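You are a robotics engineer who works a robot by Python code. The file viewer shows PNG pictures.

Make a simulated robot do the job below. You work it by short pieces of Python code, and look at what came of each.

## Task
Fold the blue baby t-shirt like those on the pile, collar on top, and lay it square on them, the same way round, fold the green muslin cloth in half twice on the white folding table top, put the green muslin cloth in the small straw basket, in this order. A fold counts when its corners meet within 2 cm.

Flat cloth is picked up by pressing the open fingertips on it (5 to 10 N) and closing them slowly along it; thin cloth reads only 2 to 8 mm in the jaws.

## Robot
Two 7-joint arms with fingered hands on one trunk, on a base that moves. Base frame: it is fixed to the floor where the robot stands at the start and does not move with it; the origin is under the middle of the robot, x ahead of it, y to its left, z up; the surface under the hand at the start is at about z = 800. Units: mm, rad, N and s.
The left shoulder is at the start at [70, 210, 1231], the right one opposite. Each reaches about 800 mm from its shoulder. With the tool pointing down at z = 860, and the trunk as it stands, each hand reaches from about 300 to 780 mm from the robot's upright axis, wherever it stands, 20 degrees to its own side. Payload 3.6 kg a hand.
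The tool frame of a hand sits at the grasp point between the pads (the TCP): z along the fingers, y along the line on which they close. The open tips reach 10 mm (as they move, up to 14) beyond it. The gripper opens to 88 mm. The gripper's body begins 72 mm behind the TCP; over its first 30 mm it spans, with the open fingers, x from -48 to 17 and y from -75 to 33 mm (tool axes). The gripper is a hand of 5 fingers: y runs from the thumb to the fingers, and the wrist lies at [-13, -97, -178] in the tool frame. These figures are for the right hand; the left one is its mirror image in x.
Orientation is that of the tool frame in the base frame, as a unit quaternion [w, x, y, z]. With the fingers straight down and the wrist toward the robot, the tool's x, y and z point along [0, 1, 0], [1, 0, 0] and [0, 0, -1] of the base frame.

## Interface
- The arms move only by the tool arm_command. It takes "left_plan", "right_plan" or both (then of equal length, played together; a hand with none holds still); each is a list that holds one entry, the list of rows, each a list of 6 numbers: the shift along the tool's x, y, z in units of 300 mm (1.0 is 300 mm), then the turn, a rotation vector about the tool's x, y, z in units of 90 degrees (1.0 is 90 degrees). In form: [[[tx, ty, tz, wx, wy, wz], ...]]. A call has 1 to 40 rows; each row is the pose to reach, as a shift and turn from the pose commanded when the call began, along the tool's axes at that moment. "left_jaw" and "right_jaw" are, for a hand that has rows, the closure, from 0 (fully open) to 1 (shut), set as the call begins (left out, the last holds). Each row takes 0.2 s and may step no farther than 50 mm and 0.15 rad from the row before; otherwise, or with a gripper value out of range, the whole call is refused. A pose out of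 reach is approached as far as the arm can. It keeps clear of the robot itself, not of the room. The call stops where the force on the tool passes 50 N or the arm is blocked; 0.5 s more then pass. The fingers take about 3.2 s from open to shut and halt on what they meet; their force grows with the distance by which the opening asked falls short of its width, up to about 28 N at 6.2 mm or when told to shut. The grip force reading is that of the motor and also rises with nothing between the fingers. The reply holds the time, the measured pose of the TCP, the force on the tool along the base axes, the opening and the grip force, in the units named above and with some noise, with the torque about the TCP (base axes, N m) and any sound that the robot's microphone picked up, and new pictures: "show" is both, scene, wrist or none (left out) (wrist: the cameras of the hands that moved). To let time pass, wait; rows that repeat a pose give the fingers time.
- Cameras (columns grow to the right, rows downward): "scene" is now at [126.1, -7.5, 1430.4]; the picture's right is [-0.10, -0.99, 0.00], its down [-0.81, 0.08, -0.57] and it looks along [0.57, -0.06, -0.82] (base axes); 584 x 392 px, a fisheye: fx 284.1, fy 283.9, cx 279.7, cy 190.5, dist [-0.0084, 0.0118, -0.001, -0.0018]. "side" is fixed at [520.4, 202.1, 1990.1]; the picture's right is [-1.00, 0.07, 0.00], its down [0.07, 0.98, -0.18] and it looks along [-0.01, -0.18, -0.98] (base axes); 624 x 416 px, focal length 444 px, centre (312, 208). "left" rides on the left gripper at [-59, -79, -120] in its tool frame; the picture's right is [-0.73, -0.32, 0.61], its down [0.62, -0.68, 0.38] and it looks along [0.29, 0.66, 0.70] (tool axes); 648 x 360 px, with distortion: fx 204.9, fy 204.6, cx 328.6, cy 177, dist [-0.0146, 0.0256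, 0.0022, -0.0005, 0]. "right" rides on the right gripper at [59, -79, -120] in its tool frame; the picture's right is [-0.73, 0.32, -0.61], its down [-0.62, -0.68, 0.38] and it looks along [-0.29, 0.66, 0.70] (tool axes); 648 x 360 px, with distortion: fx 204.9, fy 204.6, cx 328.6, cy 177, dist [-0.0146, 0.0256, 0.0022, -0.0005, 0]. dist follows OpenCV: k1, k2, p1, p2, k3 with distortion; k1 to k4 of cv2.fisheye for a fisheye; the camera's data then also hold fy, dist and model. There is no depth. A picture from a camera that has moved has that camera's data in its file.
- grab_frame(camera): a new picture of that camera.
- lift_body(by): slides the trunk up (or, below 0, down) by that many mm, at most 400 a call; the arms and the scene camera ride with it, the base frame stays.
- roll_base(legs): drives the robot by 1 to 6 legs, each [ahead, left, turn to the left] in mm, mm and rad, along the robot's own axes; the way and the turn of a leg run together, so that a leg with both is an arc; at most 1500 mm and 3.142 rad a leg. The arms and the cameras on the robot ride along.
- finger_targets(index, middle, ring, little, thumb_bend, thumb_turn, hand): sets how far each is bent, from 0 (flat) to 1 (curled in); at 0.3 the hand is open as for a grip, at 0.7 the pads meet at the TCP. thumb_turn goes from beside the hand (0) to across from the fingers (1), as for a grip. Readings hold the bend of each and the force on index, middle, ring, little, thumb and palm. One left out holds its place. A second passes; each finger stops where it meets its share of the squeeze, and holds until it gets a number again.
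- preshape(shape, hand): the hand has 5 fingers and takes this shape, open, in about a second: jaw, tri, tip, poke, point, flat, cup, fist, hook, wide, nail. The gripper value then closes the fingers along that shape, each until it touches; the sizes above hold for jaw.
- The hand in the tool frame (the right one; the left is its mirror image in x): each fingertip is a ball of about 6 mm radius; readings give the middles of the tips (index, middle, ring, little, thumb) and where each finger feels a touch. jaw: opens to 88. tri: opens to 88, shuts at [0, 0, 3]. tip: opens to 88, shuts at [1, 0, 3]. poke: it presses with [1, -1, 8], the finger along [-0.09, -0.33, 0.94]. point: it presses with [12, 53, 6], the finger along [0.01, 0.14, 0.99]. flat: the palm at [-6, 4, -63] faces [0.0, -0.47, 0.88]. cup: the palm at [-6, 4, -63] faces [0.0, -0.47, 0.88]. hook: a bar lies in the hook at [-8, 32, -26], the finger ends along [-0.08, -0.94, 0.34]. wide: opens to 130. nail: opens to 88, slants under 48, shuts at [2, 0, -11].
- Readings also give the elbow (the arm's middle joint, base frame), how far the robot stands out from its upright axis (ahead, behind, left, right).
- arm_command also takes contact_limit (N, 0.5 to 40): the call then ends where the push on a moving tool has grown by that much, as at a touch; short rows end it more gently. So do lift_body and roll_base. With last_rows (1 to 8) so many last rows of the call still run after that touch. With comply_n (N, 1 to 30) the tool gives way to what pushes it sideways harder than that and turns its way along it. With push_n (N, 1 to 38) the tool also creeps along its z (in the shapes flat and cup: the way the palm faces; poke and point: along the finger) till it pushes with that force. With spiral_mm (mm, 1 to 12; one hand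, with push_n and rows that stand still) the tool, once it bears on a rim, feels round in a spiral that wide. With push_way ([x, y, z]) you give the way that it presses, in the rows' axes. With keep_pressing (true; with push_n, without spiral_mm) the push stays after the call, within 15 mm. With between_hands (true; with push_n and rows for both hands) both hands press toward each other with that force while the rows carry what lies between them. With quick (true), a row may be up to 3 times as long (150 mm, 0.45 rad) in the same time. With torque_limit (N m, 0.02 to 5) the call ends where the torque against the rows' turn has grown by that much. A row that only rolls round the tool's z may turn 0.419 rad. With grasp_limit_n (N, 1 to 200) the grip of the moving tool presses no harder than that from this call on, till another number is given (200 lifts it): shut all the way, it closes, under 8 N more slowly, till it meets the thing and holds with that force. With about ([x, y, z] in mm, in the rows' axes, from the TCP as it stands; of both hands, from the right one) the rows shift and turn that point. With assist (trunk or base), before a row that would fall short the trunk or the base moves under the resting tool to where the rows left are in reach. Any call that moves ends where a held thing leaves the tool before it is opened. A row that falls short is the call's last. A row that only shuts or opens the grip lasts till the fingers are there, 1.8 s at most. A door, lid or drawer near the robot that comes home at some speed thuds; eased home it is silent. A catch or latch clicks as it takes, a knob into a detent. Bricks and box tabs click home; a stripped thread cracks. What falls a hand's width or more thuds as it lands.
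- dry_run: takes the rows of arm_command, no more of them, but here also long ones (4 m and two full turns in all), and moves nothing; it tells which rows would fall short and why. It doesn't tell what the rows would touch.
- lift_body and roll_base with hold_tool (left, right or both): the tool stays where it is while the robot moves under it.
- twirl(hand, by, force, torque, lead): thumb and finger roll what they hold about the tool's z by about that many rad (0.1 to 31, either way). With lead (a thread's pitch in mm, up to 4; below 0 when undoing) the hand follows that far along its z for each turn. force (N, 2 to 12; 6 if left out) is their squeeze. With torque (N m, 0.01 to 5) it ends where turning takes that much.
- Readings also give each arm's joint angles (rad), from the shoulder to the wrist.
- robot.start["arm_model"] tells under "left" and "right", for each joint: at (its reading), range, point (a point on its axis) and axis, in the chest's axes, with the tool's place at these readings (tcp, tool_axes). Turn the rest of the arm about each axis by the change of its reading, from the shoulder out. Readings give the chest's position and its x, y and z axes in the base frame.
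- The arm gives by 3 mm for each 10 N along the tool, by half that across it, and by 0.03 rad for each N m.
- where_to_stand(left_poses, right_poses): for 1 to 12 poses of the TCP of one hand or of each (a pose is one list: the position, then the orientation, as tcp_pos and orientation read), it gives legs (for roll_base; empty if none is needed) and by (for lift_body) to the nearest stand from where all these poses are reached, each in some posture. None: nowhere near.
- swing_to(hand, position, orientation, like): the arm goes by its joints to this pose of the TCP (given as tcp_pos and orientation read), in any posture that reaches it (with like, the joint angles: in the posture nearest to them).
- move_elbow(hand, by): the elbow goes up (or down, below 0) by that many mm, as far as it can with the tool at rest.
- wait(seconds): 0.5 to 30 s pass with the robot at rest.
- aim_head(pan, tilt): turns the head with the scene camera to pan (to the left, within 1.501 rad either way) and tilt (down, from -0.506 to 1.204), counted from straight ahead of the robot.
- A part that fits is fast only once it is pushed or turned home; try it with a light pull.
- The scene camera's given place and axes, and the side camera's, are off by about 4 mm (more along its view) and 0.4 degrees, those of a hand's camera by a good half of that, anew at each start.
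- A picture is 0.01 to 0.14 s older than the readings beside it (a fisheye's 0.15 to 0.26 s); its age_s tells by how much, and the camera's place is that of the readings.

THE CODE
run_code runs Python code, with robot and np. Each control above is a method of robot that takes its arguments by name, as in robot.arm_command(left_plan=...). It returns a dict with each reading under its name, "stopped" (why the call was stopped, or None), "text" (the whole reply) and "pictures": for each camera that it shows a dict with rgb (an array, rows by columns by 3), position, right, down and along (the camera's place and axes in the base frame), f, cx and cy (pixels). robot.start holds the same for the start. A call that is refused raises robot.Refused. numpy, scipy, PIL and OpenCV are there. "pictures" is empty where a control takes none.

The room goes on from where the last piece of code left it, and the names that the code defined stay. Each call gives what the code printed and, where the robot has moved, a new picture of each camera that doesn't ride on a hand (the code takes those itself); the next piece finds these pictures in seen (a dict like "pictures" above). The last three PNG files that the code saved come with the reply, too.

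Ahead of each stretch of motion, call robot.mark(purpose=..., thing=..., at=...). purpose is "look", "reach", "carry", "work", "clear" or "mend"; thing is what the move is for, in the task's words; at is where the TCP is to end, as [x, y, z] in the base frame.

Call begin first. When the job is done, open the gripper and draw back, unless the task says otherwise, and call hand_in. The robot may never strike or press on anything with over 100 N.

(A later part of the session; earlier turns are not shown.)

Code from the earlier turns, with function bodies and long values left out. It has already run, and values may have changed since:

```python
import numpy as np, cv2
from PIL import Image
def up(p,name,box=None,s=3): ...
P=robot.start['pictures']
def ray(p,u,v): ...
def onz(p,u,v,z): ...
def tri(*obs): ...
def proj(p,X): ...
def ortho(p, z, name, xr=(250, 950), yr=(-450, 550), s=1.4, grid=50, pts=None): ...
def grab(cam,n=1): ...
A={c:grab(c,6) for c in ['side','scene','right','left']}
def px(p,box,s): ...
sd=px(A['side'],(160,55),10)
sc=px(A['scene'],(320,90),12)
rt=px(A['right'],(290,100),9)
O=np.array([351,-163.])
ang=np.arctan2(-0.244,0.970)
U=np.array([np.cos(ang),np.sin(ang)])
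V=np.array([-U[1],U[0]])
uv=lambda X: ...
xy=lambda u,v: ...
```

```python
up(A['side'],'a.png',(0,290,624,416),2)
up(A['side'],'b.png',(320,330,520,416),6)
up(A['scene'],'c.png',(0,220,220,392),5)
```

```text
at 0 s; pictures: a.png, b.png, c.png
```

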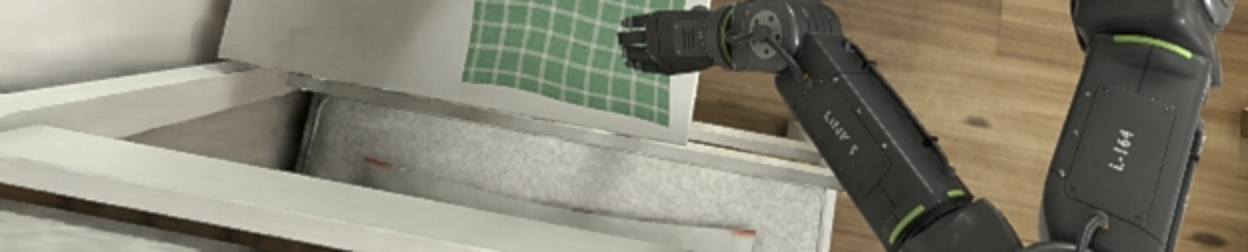

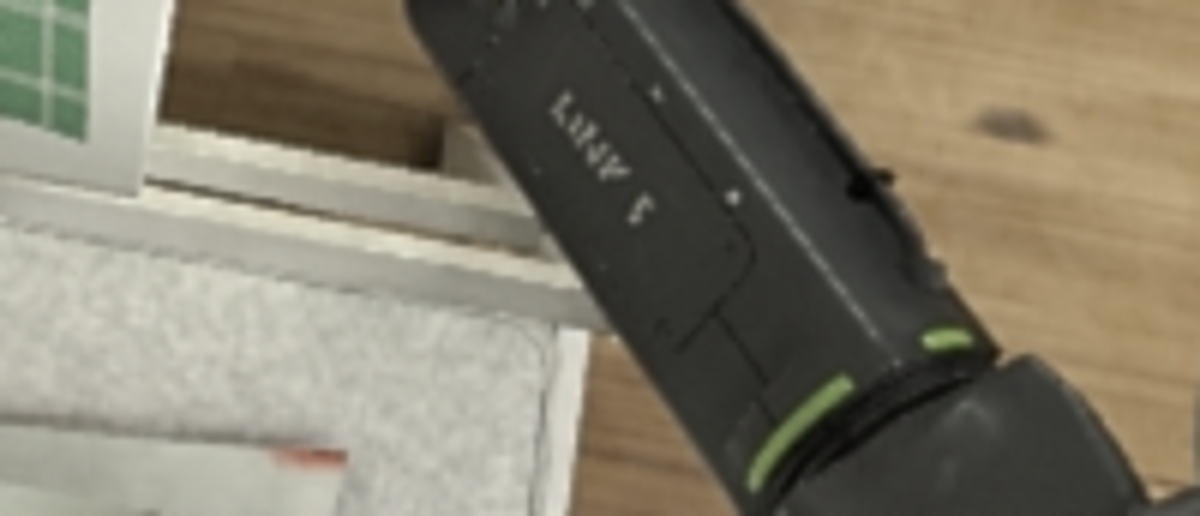

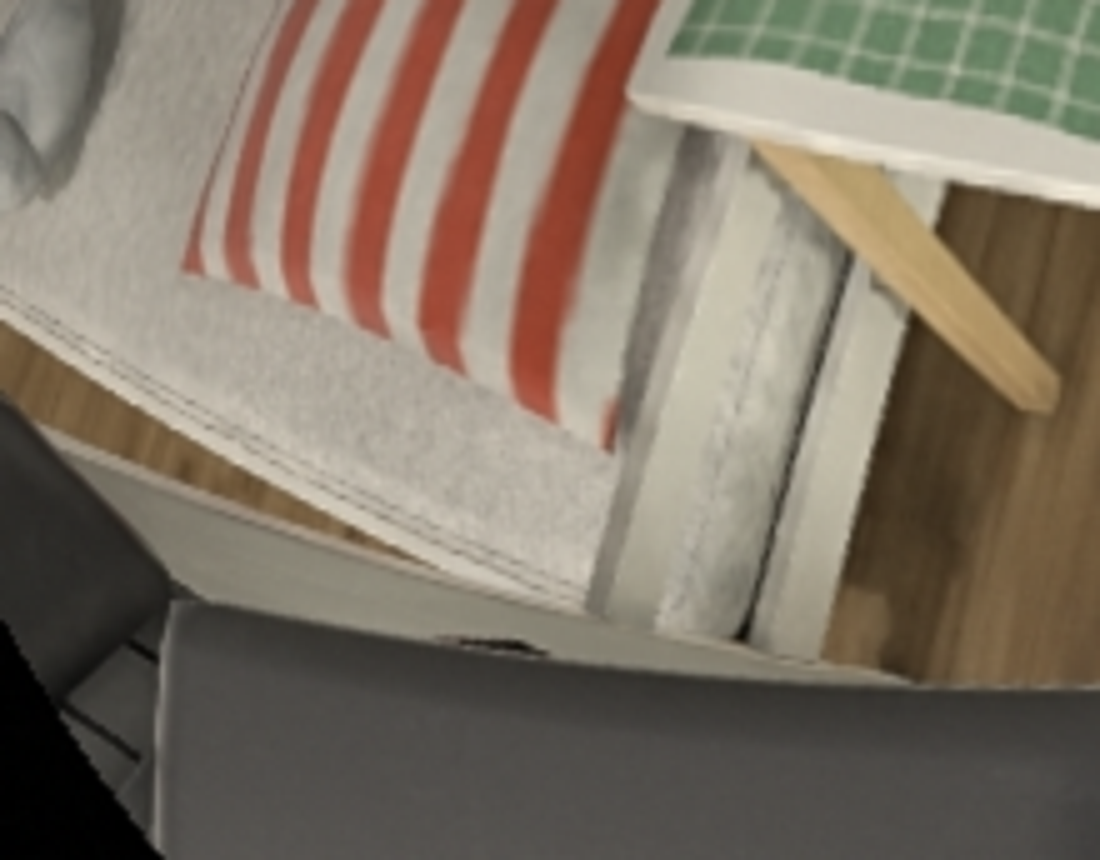

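```python
from scipy.spatial.transform import Rotation as Rot, Slerp
def onv(p,a,b,v):
    o,d=ray(p,a,b); t=(v-(o[:2]-O)@V)/(d[:2]@V); X=o+d*t; return uv(X),round(X[2])
print('post foot',uv(onz(A['side'],394,358,0)),uv(onz(A['side'],394,350,0)))
for q in [(32,139),(80,70),(158,14),(0,97),(70,40)]: print('beam scene',q,onv(A['scene'],*q,580))
for q in [(18,353),(200,385),(360,412)]: print('beam side',q,onv(A['side'],*q,580))
for q in [(8,305),(80,332),(117,341)]: print('post scene',q,onv(A['scene'],*q,580),onv(A['scene'],*q,630))
print('legs',uv(onz(A['scene'],348,320,0)),uv(onz(A['scene'],208,300,0)))
for q in [(409,123),(425,137),(455,147),(465,137)]: print('slipper',uv(onz(A['side'],*q,30)))
for q in [(380,225),(385,187),(410,177),(465,176),(497,260),(470,283),(410,289),(384,265)]: print('base',onz(A['side'],*q,200).round())
print('robot',uv([0,0]))
def Rq(q): return Rot.from_quat([q[1],q[2],q[3],q[0]])
def qR(R): q=R.as_quat(); return [float(q[3]),float(q[0]),float(q[1]),float(q[2])]
R0=Rot.from_matrix(np.array([[0,1,0],[1,0,0],[0,0,-1.]]).T)
def ori(yaw=0,tilt=0,roll=0):
    # yaw deg from table's u axis; tilt>0: fingers point forward (toward tool y); roll about tool y
    return Rot.from_euler('z',ang+np.radians(yaw))*R0*Rot.from_euler('x',-np.radians(tilt))*Rot.from_euler('y',np.radians(roll))
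def pose(u,v,z,yaw=0,tilt=0,roll=0): return (np.array([*xy(u,v),z],float),ori(yaw,tilt,roll))
print(ori(0,30).as_matrix().round(2))
pl=lambda p:[*map(float,p[0]),*qR(p[1])]
r=robot.where_to_stand(left_poses=[pl(pose(320,110,805)),pl(pose(340,110,1160)),pl(pose(10,110,810,0,20))],right_poses=[pl(pose(320,-110,805)),pl(pose(340,-110,1160)),pl(pose(10,-110,810,0,20))]); print(r)
r=robot.dry_run(right_plan=[[[0,0.2,0.5,0,0,0]]]); print(r)
```

```text
post foot [-320.   609.6] [-315.3  577. ]
beam scene (32, 139) (array([-34.4, 580. ]), 1181)
beam scene (80, 70) (array([149.9, 580. ]), 1202)
beam scene (158, 14) (array([517.1, 580. ]), 1173)
beam scene (0, 97) (array([-39.7, 580. ]), 1288)
beam scene (70, 40) (array([157.5, 580. ]), 1274)
beam side (18, 353) (array([539.8, 580. ]), 1219)
beam side (200, 385) (array([233.4, 580. ]), 1203)
beam side (360, 412) (array([-40.8, 580. ]), 1181)
post scene (8, 305) (array([-314.4,  580. ]), 1056) (array([-320.5,  630. ]), 1018)
post scene (80, 332) (array([-314.7,  580. ]), 812) (array([-320.7,  630. ]), 749)
post scene (117, 341) (array([-310.6,  580. ]), 624) (array([-316.2,  630. ]), 540)
legs [   1.2 -212.9] [  3.9 505.1]
slipper [-235.  -443.7]
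slipper [-317.2 -388.8]
slipper [-459.6 -365. ]
slipper [-499.6 -421.2]
base [225. -44. 200.]
base [ 189. -201.  200.]
base [  81. -236.  200.]
base [-148. -224.  200.]
base [-229.  130.  200.]
base [-109.  213.  200.]
base [132. 220. 200.]
base [225. 118. 200.]
robot [-380.2   72.5]
[[ 0.24  0.84  0.48]
 [ 0.97 -0.21 -0.12]
 [-0.    0.5  -0.87]]
{'stopped': None, 'text': 'legs: [[150.0, -75.0, 0.0], [0.0, 0.0, -0.262]]\nby: 0.0', 'legs': [[150.0, -75.0, 0.0], [0.0, 0.0, -0.262]], 'by': 0.0, 'pictures': {}}
{'stopped': None, 'text': 'every row is in reach\nright fingertips at the last pose, as now bent (base frame): [[568.0, -194.0, 945.0], [569.0, -208.0, 944.0], [569.0, -222.0, 947.0], [567.0, -235.0, 963.0], [469.0, -199.0, 946.0]]', 'every row is in reach': '', 'right fingertips at the last pose, as now bent (base frame)': [[568.0, -194.0, 945.0], [569.0, -208.0, 944.0], [569.0, -222.0, 947.0], [567.0, -235.0, 963.0], [469.0, -199.0, 946.0]], 'pictures': {}}
at 0 s; pictures: scene, side
```

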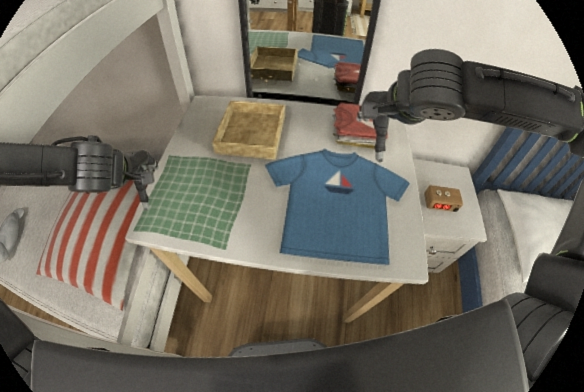

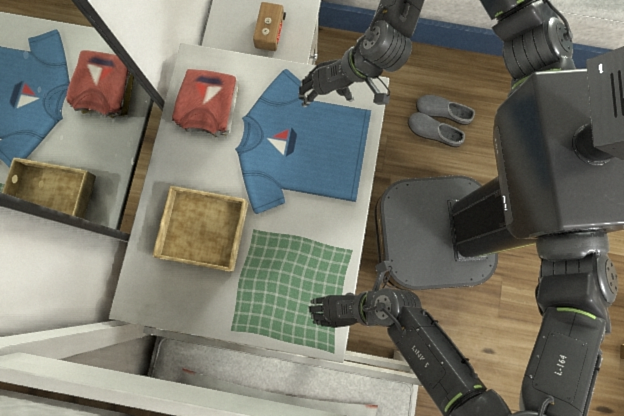

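```python
from scipy.optimize import least_squares
AM=robot.start['arm_model']
def fk(h,q):
    m=AM[h]; R=np.eye(3); t=np.zeros(3); pts=[]
    for i in range(7):
        p=np.array(m['point'][i]); a=np.array(m['axis'][i]); a=a/np.linalg.norm(a)
        pts.append(R@p+t)
        Ri=Rot.from_rotvec(a*(q[i]-m['at'][i])).as_matrix()
        t=t+R@(p-Ri@p); R=R@Ri
    return R@np.array(m['tcp'])+t, R@np.array(m['tool_axes']).T, np.array(pts)
def ik(h,ps,stand,q0=None):
    # stand: (u,v,heading deg rel. table,chest z)
    Rb=Rot.from_euler('z',ang+np.radians(stand[2])).as_matrix(); tb=np.array([*xy(stand[0],stand[1]),stand[3]])
    p=Rb.T@(ps[0]-tb); R=Rb.T@ps[1].as_matrix(); m=AM[h]; rg=np.array(m['range']); q0=np.array(m['at'] if q0 is None else q0)
    def f(q):
        a,b,_=fk(h,q); return np.r_[a-p,200*Rot.from_matrix(b@R.T).as_rotvec(),0.5*(q-q0)]
    s=least_squares(f,np.clip(q0,rg[:,0]+.06,rg[:,1]-.06),bounds=(rg[:,0]+.05,rg[:,1]-.05))
    e=Rb@fk(h,s.x)[2][3]+tb
    return s.x, round(float(np.linalg.norm(s.fun[:6])),1), (*uv(e).round(),round(e[2]))
st=(-300,0,0,1231)
for h,ps in [('left',pose(320,110,805)),('left',pose(345,110,1160)),('left',pose(10,110,810,0,20)),('right',pose(320,-110,805)),('right',pose(345,-110,1160)),('right',pose(10,-110,810,0,20)),
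   ('right',pose(310,-120,805,90)),('right',pose(310,-120,805,70)),('right',pose(310,-20,805,70)),('left',pose(90,-195,805,-90)),('left',pose(90,55,805,-90)),('right',pose(90,-195,805,90)),('left',pose(310,-120,805,-70))]:
    for z in (1231,1130):
        q,e,el=ik(h,ps,(*st[:3],z)); print(h,uv(ps[0]),ps[0][2],z,e,el,q.round(2))
```

```text
left [320. 110.] 805.0 1231 176.2 (np.float64(7.0), np.float64(380.0), 1324) [-1.1   2.52  0.45  1.89  0.45 -0.4   2.09]
left [320. 110.] 805.0 1130 108.2 (np.float64(8.0), np.float64(377.0), 1226) [-1.1   2.52  0.6   1.85  0.74 -0.48  1.81]
left [345. 110.] 1160.0 1231 38.1 (np.float64(7.0), np.float64(368.0), 1342) [-1.1   2.52  1.2   1.59  1.37 -0.98  1.06]
left [345. 110.] 1160.0 1130 45.1 (np.float64(5.0), np.float64(367.0), 1248) [-1.1   2.52  1.46  1.49  1.42 -1.2   0.91]
left [ 10. 110.] 810.0 1231 147.5 (np.float64(4.0), np.float64(386.0), 1320) [-1.1   2.52  0.16  2.46 -0.18 -0.87  2.58]
left [ 10. 110.] 810.0 1130 109.6 (np.float64(6.0), np.float64(382.0), 1221) [-1.1   2.52  0.33  2.46  0.02 -0.92  2.45]
right [ 320. -110.] 805.0 1231 0.0 (np.float64(56.0), np.float64(-288.0), 1157) [ 1.37  0.34 -2.12  1.2   0.76 -0.68  1.52]
right [ 320. -110.] 805.0 1130 0.0 (np.float64(56.0), np.float64(-317.0), 1124) [ 1.6   0.44 -2.11  1.44  0.92 -0.81  1.44]
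right [ 345. -110.] 1160.0 1231 0.0 (np.float64(33.0), np.float64(-321.0), 1342) [ 2.    0.46 -1.91  1.37  1.45 -1.11  0.97]
right [ 345. -110.] 1160.0 1130 0.0 (np.float64(24.0), np.float64(-300.0), 1274) [ 2.1   0.39 -1.8   1.17  1.58 -1.28  0.79]
right [  10. -110.] 810.0 1231 0.0 (np.float64(-206.0), np.float64(-404.0), 993) [ 0.08  0.77 -1.32  2.24 -0.75 -1.36  1.52]
right [  10. -110.] 810.0 1130 25.6 (np.float64(-288.0), np.float64(-351.0), 861) [-0.27  0.55 -0.9   2.46 -0.8  -1.34  1.03]
right [ 310. -120.] 805.0 1231 5.5 (np.float64(48.0), np.float64(-213.0), 1105) [ 1.22  0.07 -2.5   0.2   0.06  1.12  1.29]
right [ 310. -120.] 805.0 1130 0.0 (np.float64(48.0), np.float64(-300.0), 1041) [ 1.24  0.39 -1.39  0.78  1.96 -1.2  -1.36]
right [ 310. -120.] 805.0 1231 0.0 (np.float64(63.0), np.float64(-264.0), 1163) [ 1.42  0.23 -2.52  0.75  0.1   0.64  1.5 ]
right [ 310. -120.] 805.0 1130 0.0 (np.float64(33.0), np.float64(-342.0), 1047) [ 1.26  0.54 -1.5   1.09  1.87 -0.89 -0.88]
right [310. -20.] 805.0 1231 0.0 (np.float64(41.0), np.float64(-227.0), 1091) [ 1.08  0.15 -1.44  0.65  1.81 -0.79 -1.02]
right [310. -20.] 805.0 1130 0.0 (np.float64(55.0), np.float64(-280.0), 1046) [ 1.28  0.32 -1.55  1.02  1.78 -0.83 -0.7 ]
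left [  90. -195.] 805.0 1231 289.3 (np.float64(8.0), np.float64(375.0), 1329) [-1.1   2.52  0.68  2.3   0.06 -0.09  1.37]
left [  90. -195.] 805.0 1130 230.6 (np.float64(9.0), np.float64(372.0), 1231) [-1.1   2.52  0.83  2.29  0.89 -0.11  0.64]
left [90. 55.] 805.0 1231 125.6 (np.float64(6.0), np.float64(382.0), 1323) [-1.1   2.52  0.37  2.18  1.29  0.06 -0.06]
left [90. 55.] 805.0 1130 48.8 (np.float64(8.0), np.float64(378.0), 1225) [-1.1   2.52  0.54  2.16 -0.79  0.11  2.13]
right [  90. -195.] 805.0 1231 0.0 (np.float64(-75.0), np.float64(-460.0), 1144) [ 1.1   1.04 -1.79  1.76  1.89 -0.63 -1.21]
right [  90. -195.] 805.0 1130 0.0 (np.float64(-88.0), np.float64(-480.0), 1100) [ 1.43  1.16 -1.9   1.99  1.92 -0.75 -1.04]
left [ 310. -120.] 805.0 1231 292.8 (np.float64(8.0), np.float64(376.0), 1328) [-1.1   2.52  0.65  1.99  0.   -0.07  1.63]
left [ 310. -120.] 805.0 1130 234.6 (np.float64(9.0), np.float64(374.0), 1230) [-1.1   2.52  0.77  1.95  1.16 -0.08  0.53]
at 0 s; pictures: none, as the robot has not moved
```

```python
def tview(p,z,name,ur=(-80,600),vr=(-280,580),s=1.6,grid=50,pts=None):
    us=np.arange(ur[1],ur[0],-1/s); vs=np.arange(vr[1],vr[0],-1/s)
    Vv,Uu=np.meshgrid(vs,us); XY=O+Uu[...,None]*U+Vv[...,None]*V
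    m=proj(p,np.concatenate([XY,np.full(Uu.shape+(1,),z)],-1)).astype(np.float32)
    im=cv2.remap(np.ascontiguousarray(p['rgb']),m[...,0],m[...,1],cv2.INTER_CUBIC)
    if grid:
        ov=im.copy(); gu=range(int(np.ceil(ur[0]/grid))*grid,ur[1],grid); gv=range(int(np.ceil(vr[0]/grid))*grid,vr[1],grid)
        for x in gu: r=int((ur[1]-x)*s); cv2.line(ov,(0,r),(ov.shape[1],r),(255,255,0),1)
        for y in gv: c=int((vr[1]-y)*s); cv2.line(ov,(c,0),(c,ov.shape[0]),(255,255,0),1)
        im=cv2.addWeighted(im,.72,ov,.28,0)
        for x in gu: cv2.putText(im,str(x),(2,int((ur[1]-x)*s)-2),0,.45,(255,0,0),1)
        for y in gv: cv2.putText(im,str(y),(int((vr[1]-y)*s)+2,12),0,.45,(255,0,0),1)
    if pts is not None:
        for q in pts: cv2.circle(im,(int((vr[1]-q[1])*s),int((ur[1]-q[0])*s)),5,(255,0,255),2)
    if name: Image.fromarray(im).save(name)
    return im
tview(A['scene'],803,'a.png',(-60,420),(-280,280),2.2); tview(A['side'],803,'b.png',(-60,420),(-280,280),2.2)
st=(-300,-45,0,1231)
rng=np.random.default_rng(0)
def iks(h,ps,st,n=14):
    rg=np.array(AM[h]['range']); out=[]
    for i in range(n):
        q,e,el=ik(h,ps,st,rng.uniform(rg[:,0],rg[:,1])*0.8)
        if e<2: out.append((q.round(2),[int(x) for x in el]))
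    return out
for o in iks('left',pose(20,-110,880,-90),st): print(o)
```

```text
(array([ 1.57,  0.3 , -2.18,  2.04,  0.9 , -0.43,  0.54]), [67, 232, 1214])
(array([ 0.44,  0.32, -0.99,  2.04, -2.31,  1.36,  2.77]), [-90, 237, 968])
(array([ 0.44,  0.32, -0.99,  2.04, -2.31,  1.36,  2.77]), [-90, 237, 968])
(array([ 1.26,  0.43, -1.86,  2.04, -2.13,  0.7 , -2.95]), [42, 268, 1137])
(array([ 1.27,  0.43, -1.86,  2.04, -2.13,  0.7 , -2.95]), [42, 268, 1137])
(array([ 1.64,  0.24, -2.26,  2.03, -2.34,  0.36, -2.44]), [71, 217, 1234])
(array([ 0.44,  0.32, -1.  ,  2.04,  0.83, -1.36, -0.37]), [-90, 237, 968])
(array([ 0.44,  0.32, -1.  ,  2.04,  0.83, -1.36, -0.37]), [-90, 237, 968])
(array([ 0.69,  0.43, -1.26,  2.04, -2.21,  1.16,  2.95]), [-40, 267, 1014])
(array([ 0.44,  0.32, -0.99,  2.04, -2.31,  1.36,  2.77]), [-90, 237, 968])
at 0 s; pictures: a.png, b.png
```

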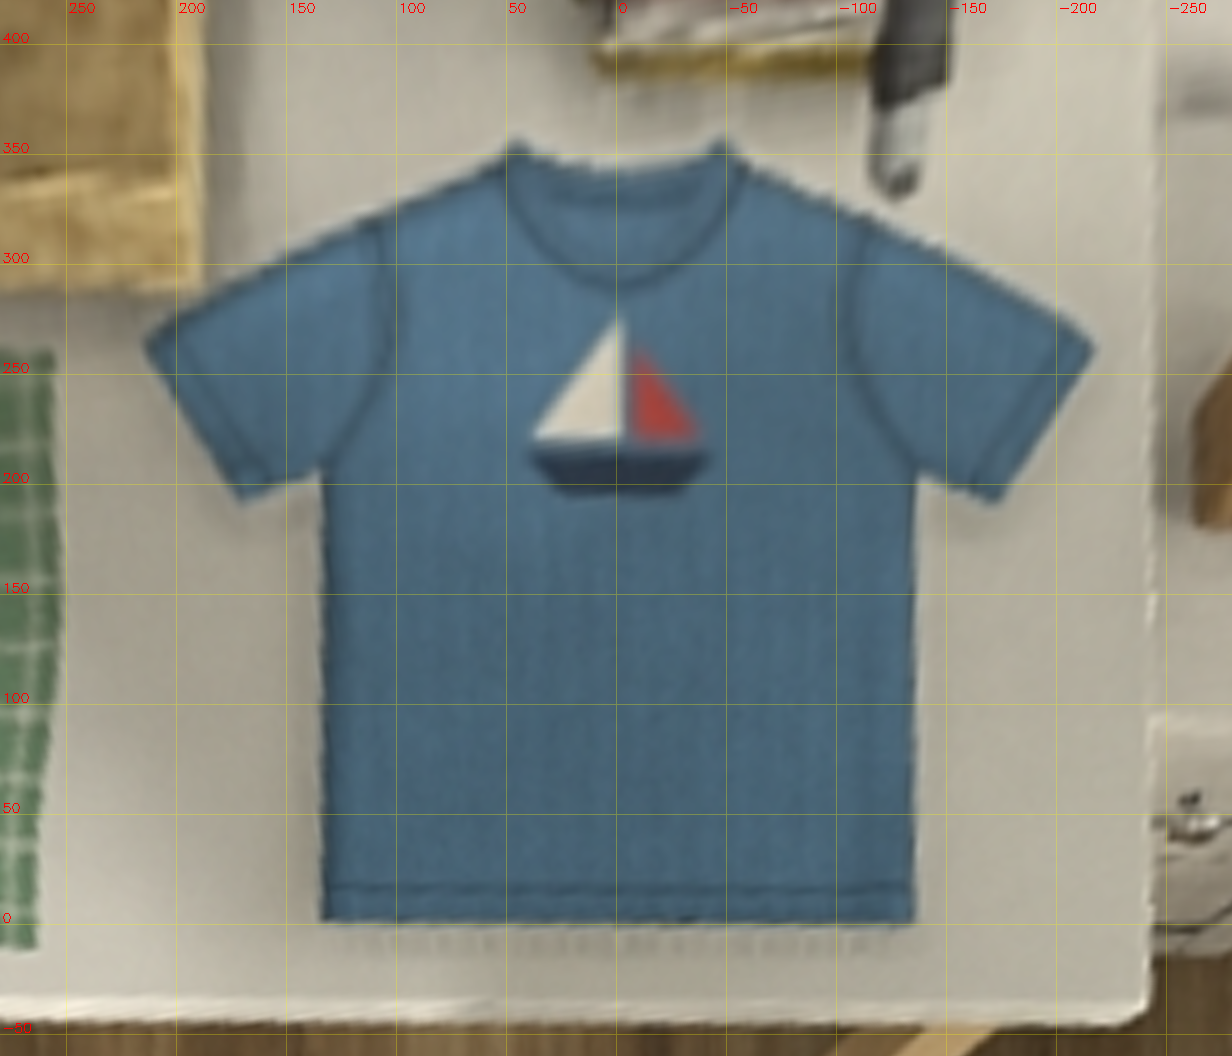

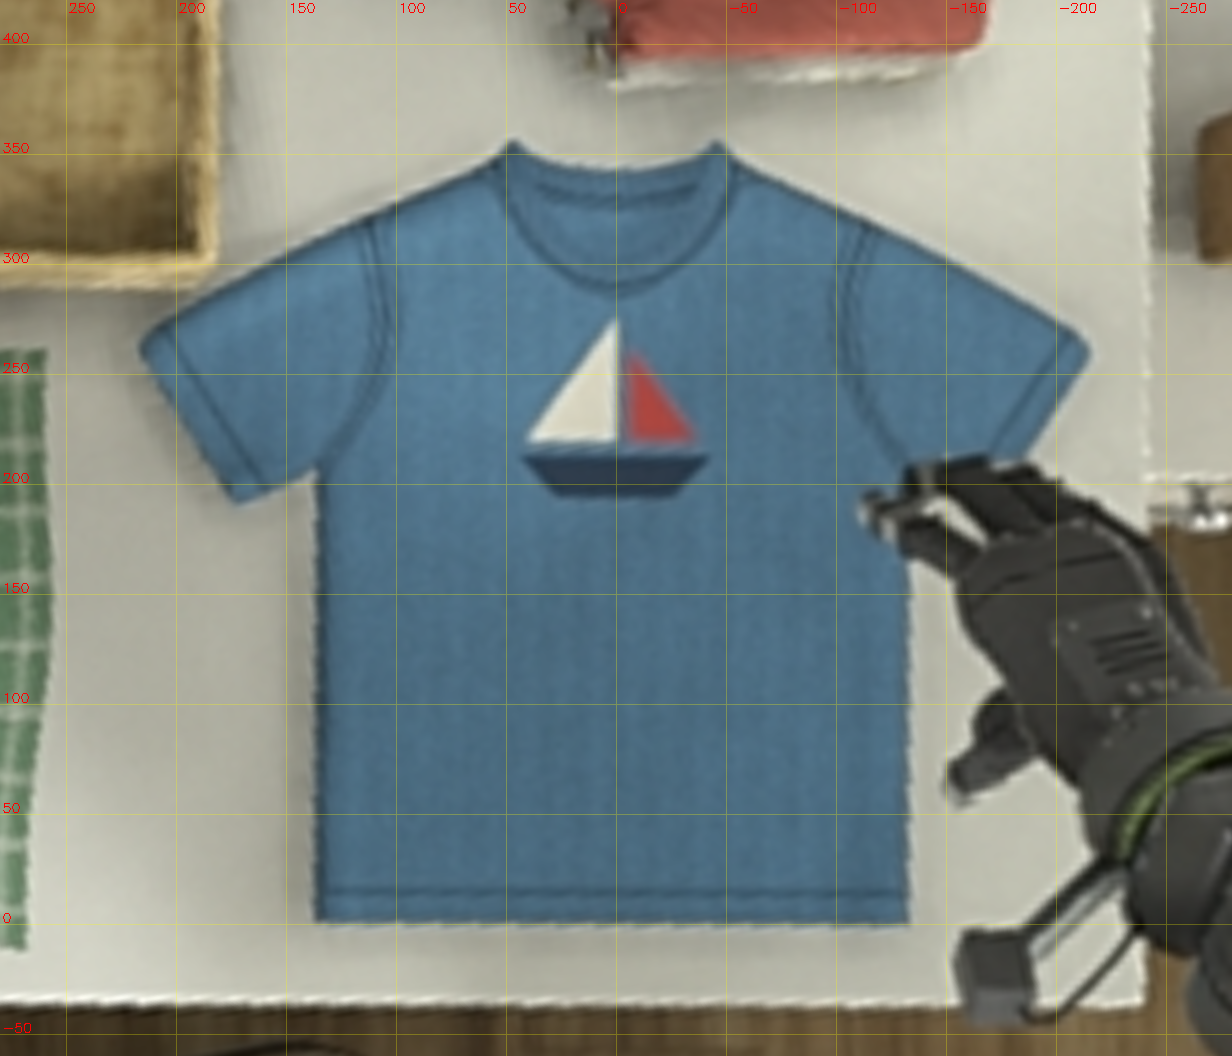

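```python
S={}
def upd(r):
    for k,v in r.items():
        if k not in('pictures',): S[k]=v
    return r
upd(robot.start)
def cur(h): return (np.array(S[h+'_tcp_pos'],float),Rq(S[h+'_orientation']))
def brief(r=None):
    if r is not None: upd(r); print('stopped:',r['stopped'],'clock',r.get('clock'))
    for h in('left','right'):
        p,R=cur(h); M=R.as_matrix(); yaw=np.degrees(np.arctan2(-M[:2,0]@U,M[:2,0]@V))
        print(h,uv(p),p[2],'yaw %.0f'%yaw,'w',S[h+'_width'],'gf',S[h+'_gripper_force'],'F',S[h+'_force'],'ff',S[h+'_finger forces'],'q',np.round(S[h+'_joint angles'],2).tolist(),'elb',uv(S[h+'_elbow']),S[h+'_elbow'][2])
robot.mark(purpose='reach',thing='blue baby t-shirt',at=[*map(float,xy(160,-244)),1096.])
r=robot.roll_base(legs=[[67.6,-128.1,-0.244]]); brief(r); print(r['text'])
print(uv(S['robot x, y, heading']),np.degrees(S['robot x, y, heading'][2]-ang))
```

```text
stopped: None clock 2.1
left [170.2 189.2] 996.3 yaw 0 w 87.7 gf 0.0 F [0.0, 0.1, 0.1] ff [0.1, 0.0, 0.0, 0.1, 0.0, 0.1] q [-0.84, 2.27, 0.47, 2.26, 0.78, -0.8, 1.7] elb [-57.3 396. ] 1351.0
right [ 162.7 -237.3] 1096.8 yaw 0 w 87.7 gf 0.0 F [0.4, 0.0, -0.1] ff [0.0, 0.1, 0.1, 0.0, 0.1, 0.0] q [2.2, 1.05, -2.11, 2.32, 1.17, -1.18, 1.35] elb [ -76.1 -504.8] 1321.0
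clock: 2.1
left_tcp_pos: [562.2, -21.0, 996.3]
left_orientation: [-0.001, 0.787, 0.617, -0.001]
left_force: [0.0, 0.1, 0.1]
left_wrist_torque: [-0.03, 0.0, 0.0]
left_width: 87.7
left_gripper_force: 0.0
left_shape: jaw
left_bend: [0.3, 0.3, 0.3, 0.3, 0.3, 0.97]
left_finger forces: [0.1, 0.0, 0.0, 0.1, 0.0, 0.1]
left_fingertips: [[-4.7, 48.9, 1.7], [9.7, 49.9, 2.9], [22.7, 50.1, -0.3], [35.7, 48.3, -15.7], [0.3, -50.2, 0.8]]
left_joint angles: [-0.838, 2.274, 0.466, 2.265, 0.785, -0.801, 1.696]
left_elbow: [392.0, 235.0, 1351.0]
right_tcp_pos: [450.9, -432.8, 1096.8]
right_orientation: [0.0, 0.787, 0.616, 0.0]
right_force: [0.4, 0.0, -0.1]
right_wrist_torque: [-0.01, 0.05, 0.0]
right_width: 87.7
right_gripper_force: 0.0
right_shape: jaw
right_bend: [0.3, 0.3, 0.3, 0.3, 0.3, 0.97]
right_finger forces: [0.0, 0.1, 0.1, 0.0, 0.1, 0.0]
right_fingertips: [[4.6, 49.5, 2.1], [-9.0, 49.8, 2.3], [-22.7, 49.8, 0.1], [-35.2, 48.6, -15.5], [0.3, -50.1, 1.1]]
right_joint angles: [2.197, 1.052, -2.107, 2.318, 1.166, -1.182, 1.349]
right_elbow: [154.0, -634.0, 1321.0]
trunk travel left (down, up): [-767.0, 173.0]
robot x, y, heading: [53.0, -130.2, -0.238]
stands out: [530.0, 270.0, 510.0, 530.0]
chest position: [55.0, -130.2, 1231.1]
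chest axes: [[0.971, -0.239, -0.0021], [0.239, 0.971, -0.0006], [0.0022, 0.0001, 1.0]]
head pan, tilt: [-0.103, 0.956]
[-297.   -40.9] 0.4832074090213167
at 2 s; pictures: scene, side
```

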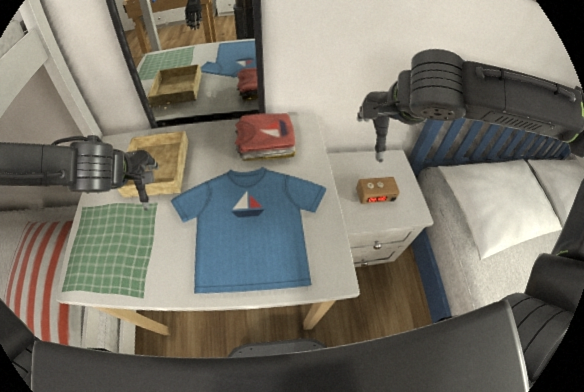

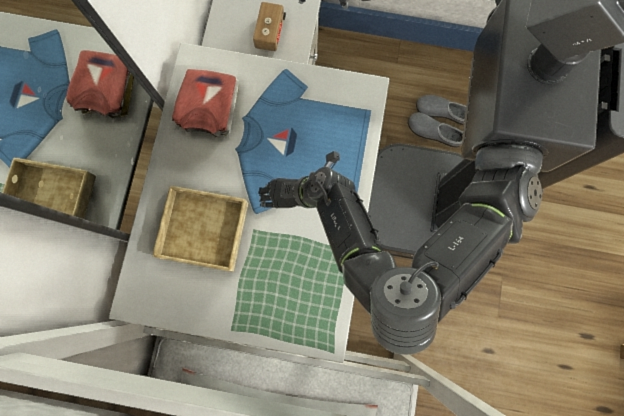

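```python
CMD={h:cur(h) for h in('left','right')}
def rows(base,ps):
    p0,Rb=base; return [[*map(float,Rb.inv().apply(p-p0)/300),*map(float,(Rb.inv()*R).as_rotvec()/(np.pi/2))] for p,R in ps]
def stand(): 
    x=S['robot x, y, heading']; return (*uv(S['chest position']),np.degrees(x[2]-ang),S['chest position'][2])
from scipy.interpolate import PchipInterpolator
def path(wps,n,ease=True,t=None):
    # smooth path through the poses wps (first = start); n rows
    Pp=np.array([w[0] for w in wps]); Rr=Rot.concatenate([w[1] for w in wps])
    if t is None:
        d=np.maximum(np.linalg.norm(np.diff(Pp,axis=0),axis=1),[300*(wps[i][1].inv()*wps[i+1][1]).magnitude() for i in range(len(wps)-1)])+1e-3
        t=np.r_[0,np.cumsum(d)]
    t=np.array(t,float)/t[-1]
    s=np.arange(1,n+1)/n
    if ease: s=0.5*s+0.5*(1-np.cos(np.pi*s))/2
    s=np.clip(s,0,1); f=PchipInterpolator(t,Pp); sl=Slerp(t,Rr)
    return [(f(x),sl(x)) for x in s]
def maxstep(base,ps):
    a=[base]+list(ps); return (round(max(np.linalg.norm(a[i+1][0]-a[i][0]) for i in range(len(ps))),1),round(max((a[i][1].inv()*a[i+1][1]).magnitude() for i in range(len(ps))),3))
def dry(L=None,R=None):
    kw={}
    if L: kw['left_plan']=[rows(CMD['left'],L)]
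    if R: kw['right_plan']=[rows(CMD['right'],R)]
    t=robot.dry_run(**kw)['text']; print('\n'.join(l for l in t.split('\n') if 'fingertips' not in l))
def go(L=None,R=None,lj=None,rj=None,**kw):
    for h,ps,j in(('left',L,lj),('right',R,rj)):
        if ps:
            kw[h+'_plan']=[rows(CMD[h],ps)]
            if j is not None: kw[h+'_jaw']=float(j)
    r=robot.arm_command(**kw); upd(r)
    for h,ps in(('left',L),('right',R)):
        if ps:
            c=cur(h); err=np.linalg.norm(c[0]-ps[-1][0])
            CMD[h]=ps[-1] if (r['stopped'] is None and 'push_n' not in kw and err<3) else c
            if err>=3: print(h,'off the last row by',round(err,1))
    extra=[l for l in r['text'].split('\n') if not l.startswith(('left_','right_','clock','trunk','robot x','stands','chest','head'))]
    if extra: print(extra)
    brief(r); return r
def mark(purpose,thing,p): robot.mark(purpose=purpose,thing=thing,at=[float(x) for x in p[0]])
dry(L=[pose(20,-110,900,-90)])
dry(R=[pose(247,-186,830,90)])
st=stand(); print(st)
qa=np.array(S['left_joint angles'])
qb,e,el=ik('left',pose(22,-108,900,-90),st,[1.3,0.43,-1.9,2.04,1.0,-0.7,0.19]); print(qb.round(2),e,el)
Rb=Rot.from_euler('z',ang+np.radians(st[2])).as_matrix(); tb=np.array([*xy(st[0],st[1]),st[3]])
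for s in np.linspace(0,1,11):
    a,b,pts=fk('left',qa+(qb-qa)*s); a=Rb@a+tb; e=Rb@pts[3]+tb; print(round(s,1),uv(a),round(a[2]),'elbow',uv(e),round(e[2]))
tview(seen['scene'],803,'a.png')
```

```text
left hand would fall short: row 1 (row 1: joint 1, 2 at its end (1 is at the shoulder); short by 156.0 mm and 0.716 rad; another posture of the arm reaches the last pose; with assist the robot looks for a place from which the rows are in reach)
every row is in reach
(np.float64(-295.1), np.float64(-40.4), np.float64(0.4832074090213167), 1231.1)
[ 1.32  0.42 -1.86  2.07  1.04 -0.71  0.23] 0.0 (np.float64(50.0), np.float64(271.0), 1153)
0.0 [167.6 191.6] 998 elbow [-59.8 397.4] 1352
0.1 [160.8 276. ] 1004 elbow [-117.5  434.7] 1343
0.2 [139.6 323.5] 989 elbow [-166.3  461. ] 1312
0.3 [120.1 328.5] 959 elbow [-197.4  475.2] 1263
0.4 [111.1 292.5] 925 elbow [-205.6  476.7] 1207
0.5 [111.2 223.8] 900 elbow [-189.6  465.6] 1153
0.6 [111.6 135.9] 893 elbow [-152.4  443. ] 1110
0.7 [102.3  44.6] 899 elbow [-100.9  410.2] 1087
0.8 [ 79.1 -34.2] 909 elbow [-43.8 369.3] 1087
0.9 [ 47.5 -87.6] 912 elbow [  9.3 322.2] 1110
1.0 [  22. -108.] 900 elbow [ 50.4 271.3] 1153
at 2 s; pictures: scene, side, a.png
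```

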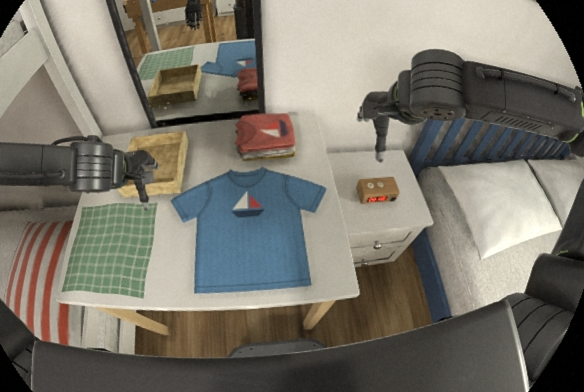

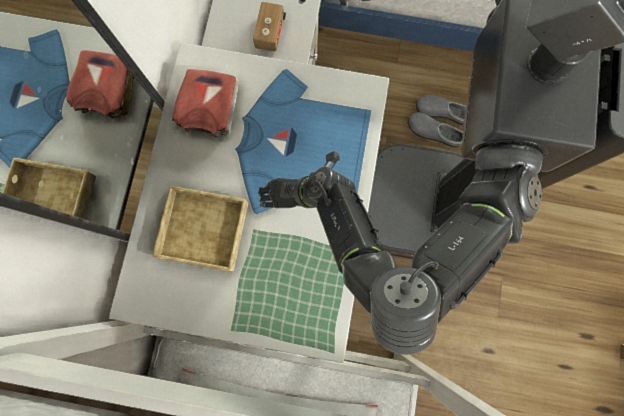

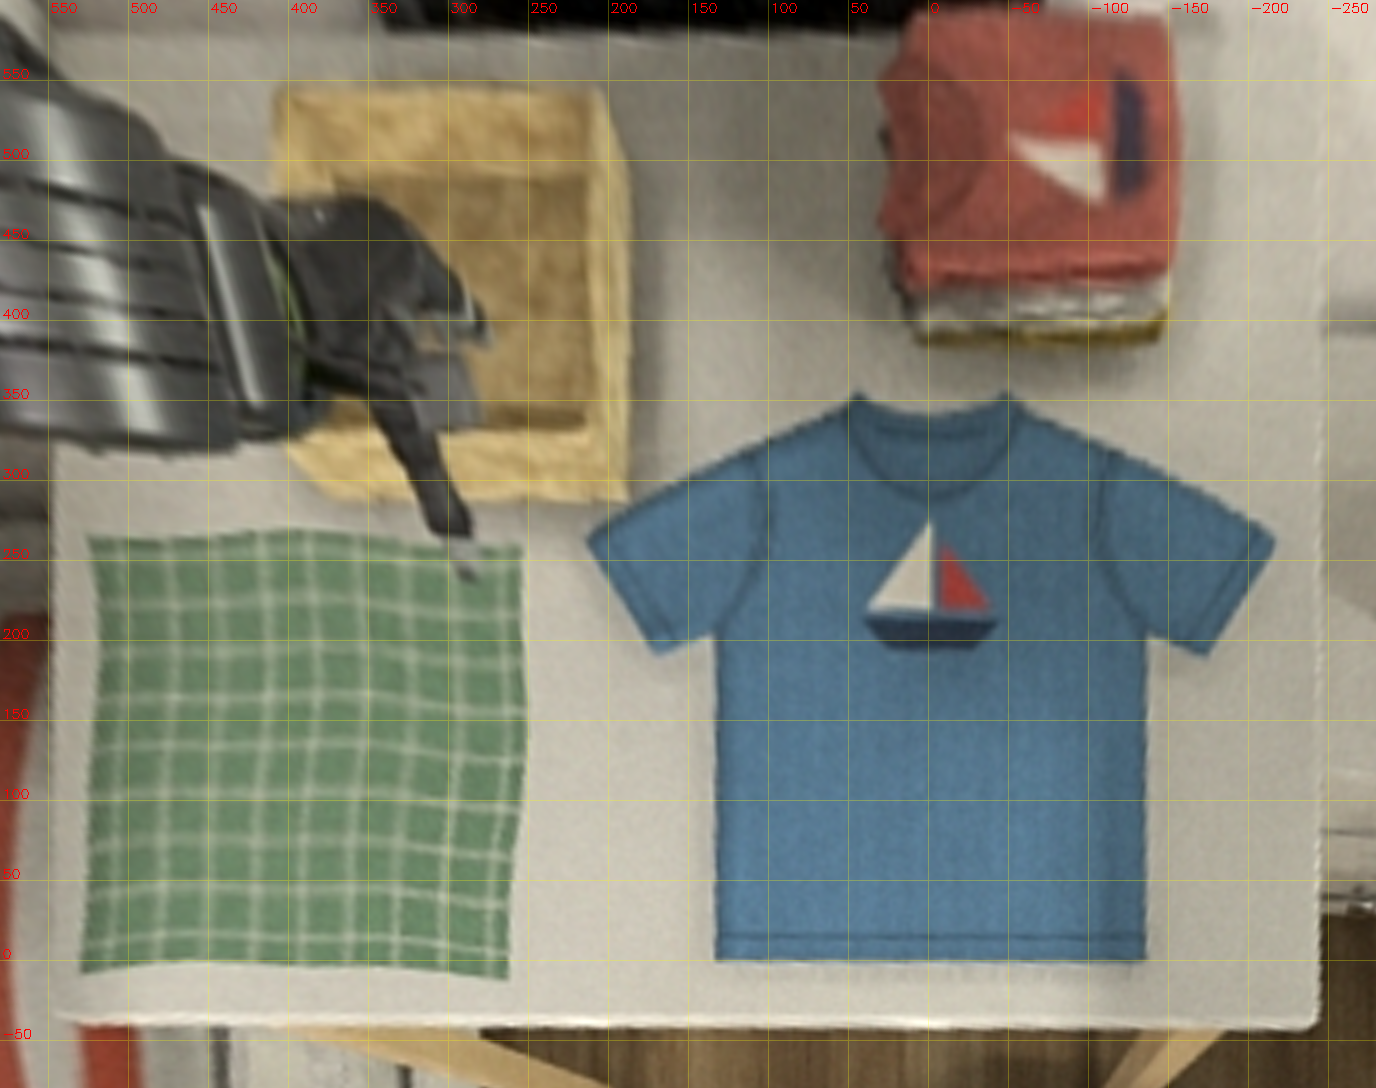

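```python
gL=pose(20,-107,822,-90); gR=pose(246,-180,822,90)
aL=pose(20,-107,895,-90)
mark('reach','blue baby t-shirt',aL)
r=robot.swing_to(hand='left',position=pl(aL)[:3],orientation=pl(aL)[3:],like=[float(x) for x in qb]); brief(r); CMD['left']=aL
Rp=path([CMD['right'],pose(225,-195,930,70),gR],15); Lp=path([aL,gL],15); print(maxstep(CMD['right'],Rp))
dry(Lp,Rp)
```

```text
stopped: None clock 6.3
left [  20.2 -106.9] 894.8 yaw -90 w 87.7 gf 0.0 F [0.2, 0.1, 0.1] ff [0.0, 0.0, 0.0, 0.0, 0.0, 0.1] q [1.28, 0.44, -1.83, 2.09, 1.0, -0.74, 0.22] elb [ 46.4 274.6] 1141.0
right [ 163.  -238.9] 1096.3 yaw 0 w 87.7 gf 0.1 F [0.3, 0.1, 0.7] ff [0.0, 0.0, 0.0, 0.1, 0.0, 0.0] q [2.2, 1.05, -2.11, 2.32, 1.16, -1.18, 1.35] elb [ -76.1 -504.8] 1322.0
(np.float64(29.5), 0.136)
every row is in reach
at 6 s; pictures: scene, side
```

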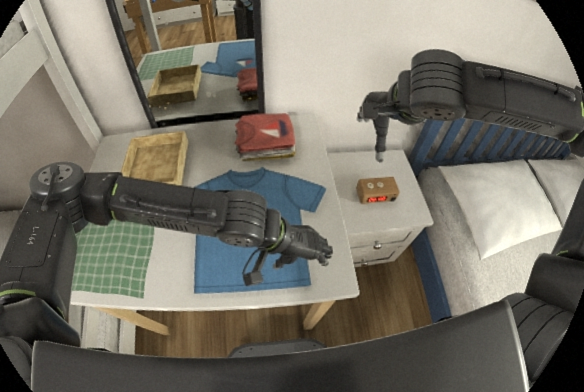

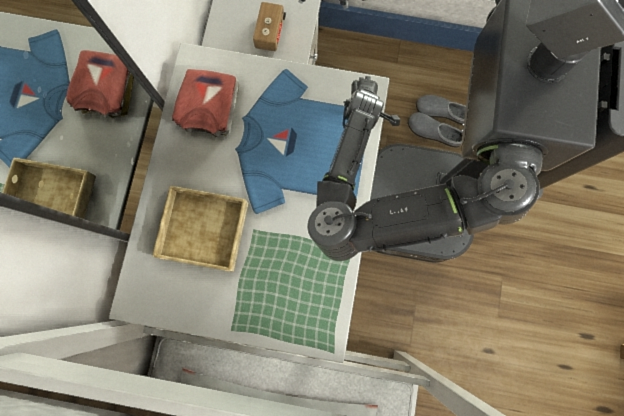

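```python
gL=pose(20,-107,824,-90); gR=pose(250,-176,824,90)
Rp=path([CMD['right'],pose(230,-190,930,70),gR],15); Lp=path([aL,gL],15)
mark('reach','blue baby t-shirt',gR)
r=go(Lp,Rp,0.545,0.5,show='wrist')
print(S['left_fingertips'],S['right_fingertips'])
up(r['pictures']['left'],'a.png',None,2); up(r['pictures']['right'],'b.png',None,2)
```

```text
["left joints allow a turn about the tool's z of: [2.443, -1.047]", "right joints allow a turn about the tool's z of: [0.524, -0.698]"]
stopped: None clock 9.9
left [  20.3 -106.5] 824.1 yaw -90 w 40.3 gf 0.2 F [0.2, 0.4, -0.1] ff [0.0, 0.1, 0.1, 0.0, 0.0, 0.0] q [1.14, 0.4, -1.9, 1.93, 0.89, -0.64, 0.16] elb [ 33.1 266.1] 1101.0
right [ 249.7 -176.8] 823.5 yaw 90 w 44.2 gf 0.0 F [0.3, 0.0, 0.7] ff [0.0, 0.0, 0.1, 0.0, 0.0, 0.1] q [1.24, 0.58, -1.77, 1.11, 2.2, -0.85, -1.4] elb [  28.9 -393.8] 1137.0
[[-5.0, 26.0, 3.2], [9.1, 26.2, 3.4], [22.6, 26.4, 0.3], [36.5, 27.9, -10.1], [-0.1, -26.6, 1.9]] [[5.2, 27.8, 3.8], [-9.2, 27.2, 2.9], [-22.9, 27.9, 0.1], [-36.1, 30.9, -10.0], [-0.3, -28.7, 3.3]]
at 10 s; pictures: scene, side, a.png, b.png
```

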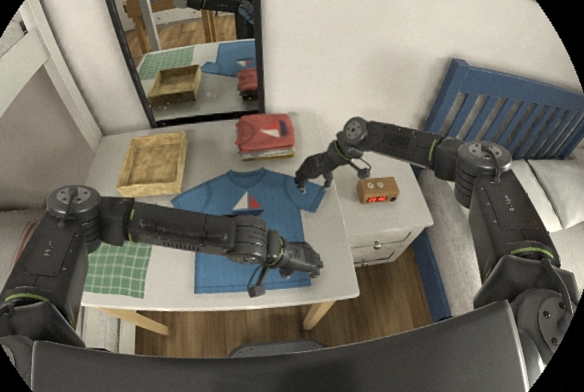

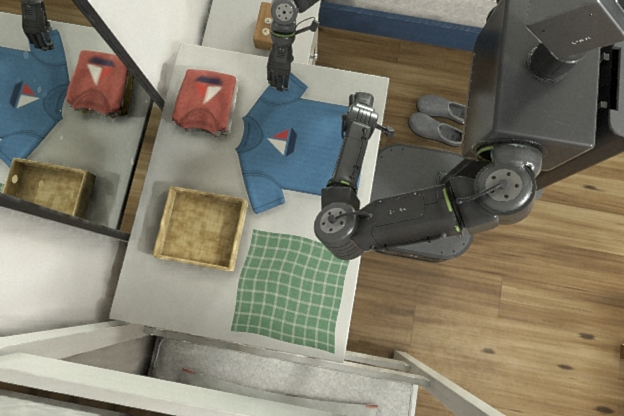

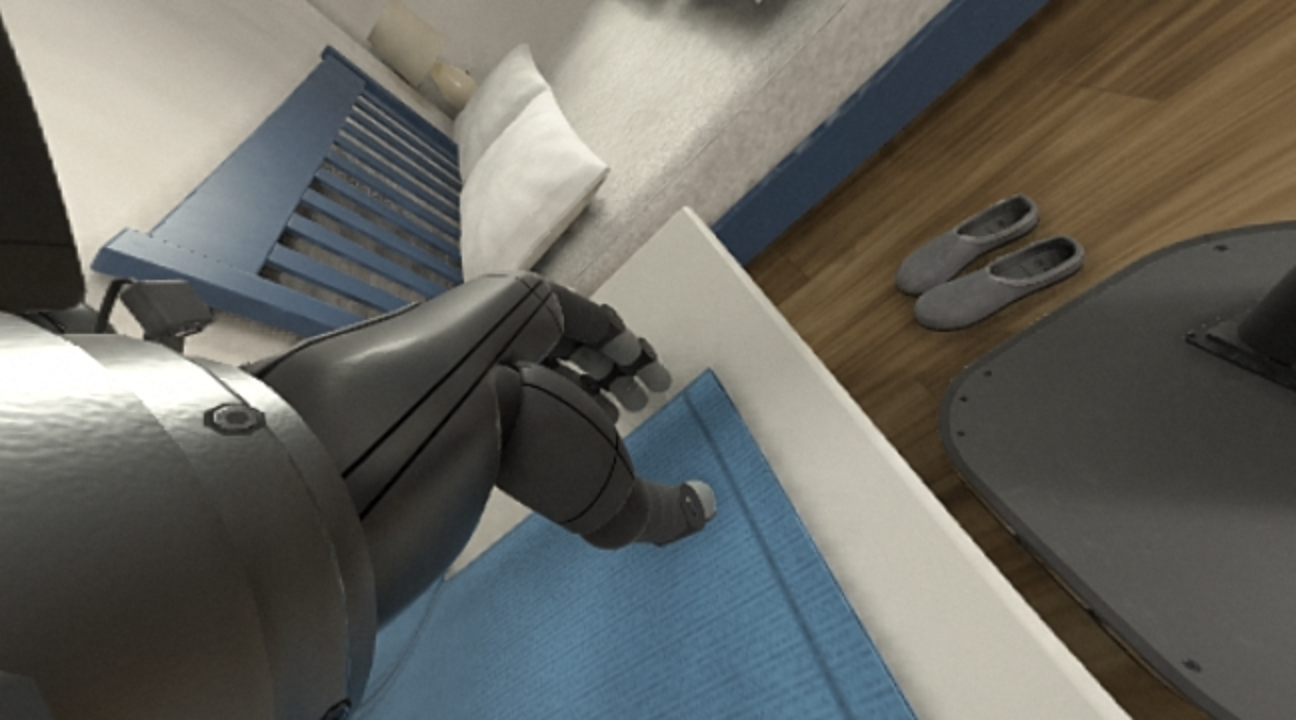

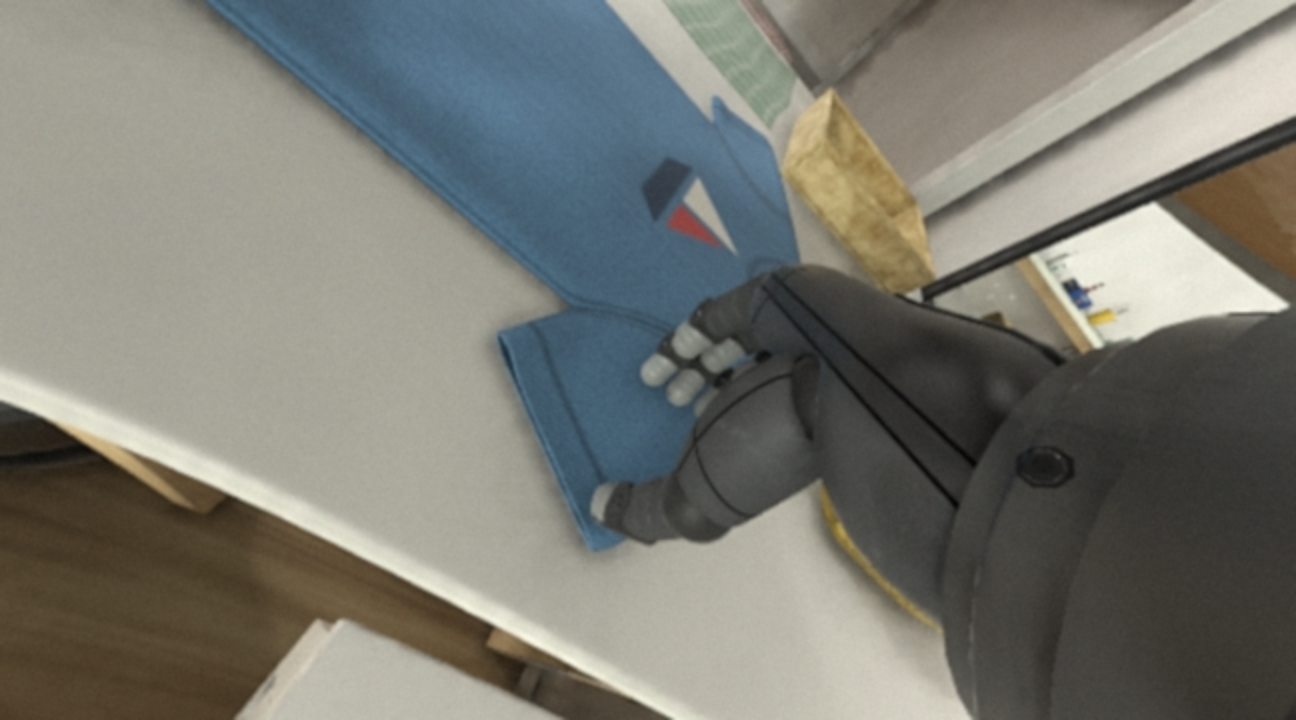

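```python
def tips(h):
    p,R=cur(h); return np.array([[*uv(p+R.apply(t)),(p+R.apply(t))[2]] for t in S[h+'_fingertips']]).round(1)
def pair(name,*ims):
    H=max(i.shape[0] for i in ims); Image.fromarray(np.hstack([np.pad(i,((0,H-i.shape[0]),(0,6),(0,0))) for i in ims])).save(name)
pair('c.png',tview(r['pictures']['left'],803,None,(-40,100),(-180,-40),4,20,tips('left')),tview(r['pictures']['right'],803,None,(170,310),(-250,-110),4,20,tips('right')))
gL=pose(20,-106,815,-90); gR=pose(250,-176,815,90)
mark('reach','blue baby t-shirt',gR)
Lp=path([CMD['left'],gL],2)+[gL]*3; Rp=path([CMD['right'],gR],2)+[gR]*3
r=go(Lp,Rp,push_n=7,show='wrist'); print(tips('left'),tips('right'))
def wr(r,name='a.png'):
    ims=[]
    for h,b in(('left',(230,110,450,330)),('right',(200,110,420,330))):
        p=r['pictures'].get(h) if r else None
        if p is None: p=grab(h)
        ims.append(np.array(Image.fromarray(p['rgb']).crop(b).resize((660,660),Image.BICUBIC)))
    pair(name,*ims)
wr(r)
```

```text
left off the last row by 4.2
right off the last row by 3.8
["left joints allow a turn about the tool's z of: [2.443, -1.047]", "right joints allow a turn about the tool's z of: [0.524, -0.524]"]
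stopped: None clock 11.6
left [  19.6 -105.9] 810.8 yaw -90 w 40.1 gf 0.2 F [0.6, 0.1, 11.2] ff [0.0, 0.0, 0.0, 0.0, 0.0, 0.0] q [1.12, 0.4, -1.91, 1.89, 0.88, -0.62, 0.15] elb [ 30.7 263.4] 1094.0
right [ 249.9 -176.4] 811.2 yaw 90 w 44.0 gf 0.0 F [-0.9, -0.6, 9.9] ff [0.0, 0.1, 0.0, 0.0, 0.1, 0.0] q [1.2, 0.56, -1.76, 1.06, 2.21, -0.85, -1.44] elb [  29.4 -387.5] 1127.0
[[  14.6 -131.9  807.5]
 [  28.7 -132.1  807.3]
 [  42.2 -132.4  810.5]
 [  56.  -133.9  821. ]
 [  20.9  -79.9  807.1]] [[ 244.7 -148.5  807.5]
 [ 259.1 -149.2  808.4]
 [ 272.8 -148.5  811.2]
 [ 286.  -145.6  821.3]
 [ 250.1 -205.1  807.8]]
at 12 s; pictures: scene, side, c.png, a.png
```

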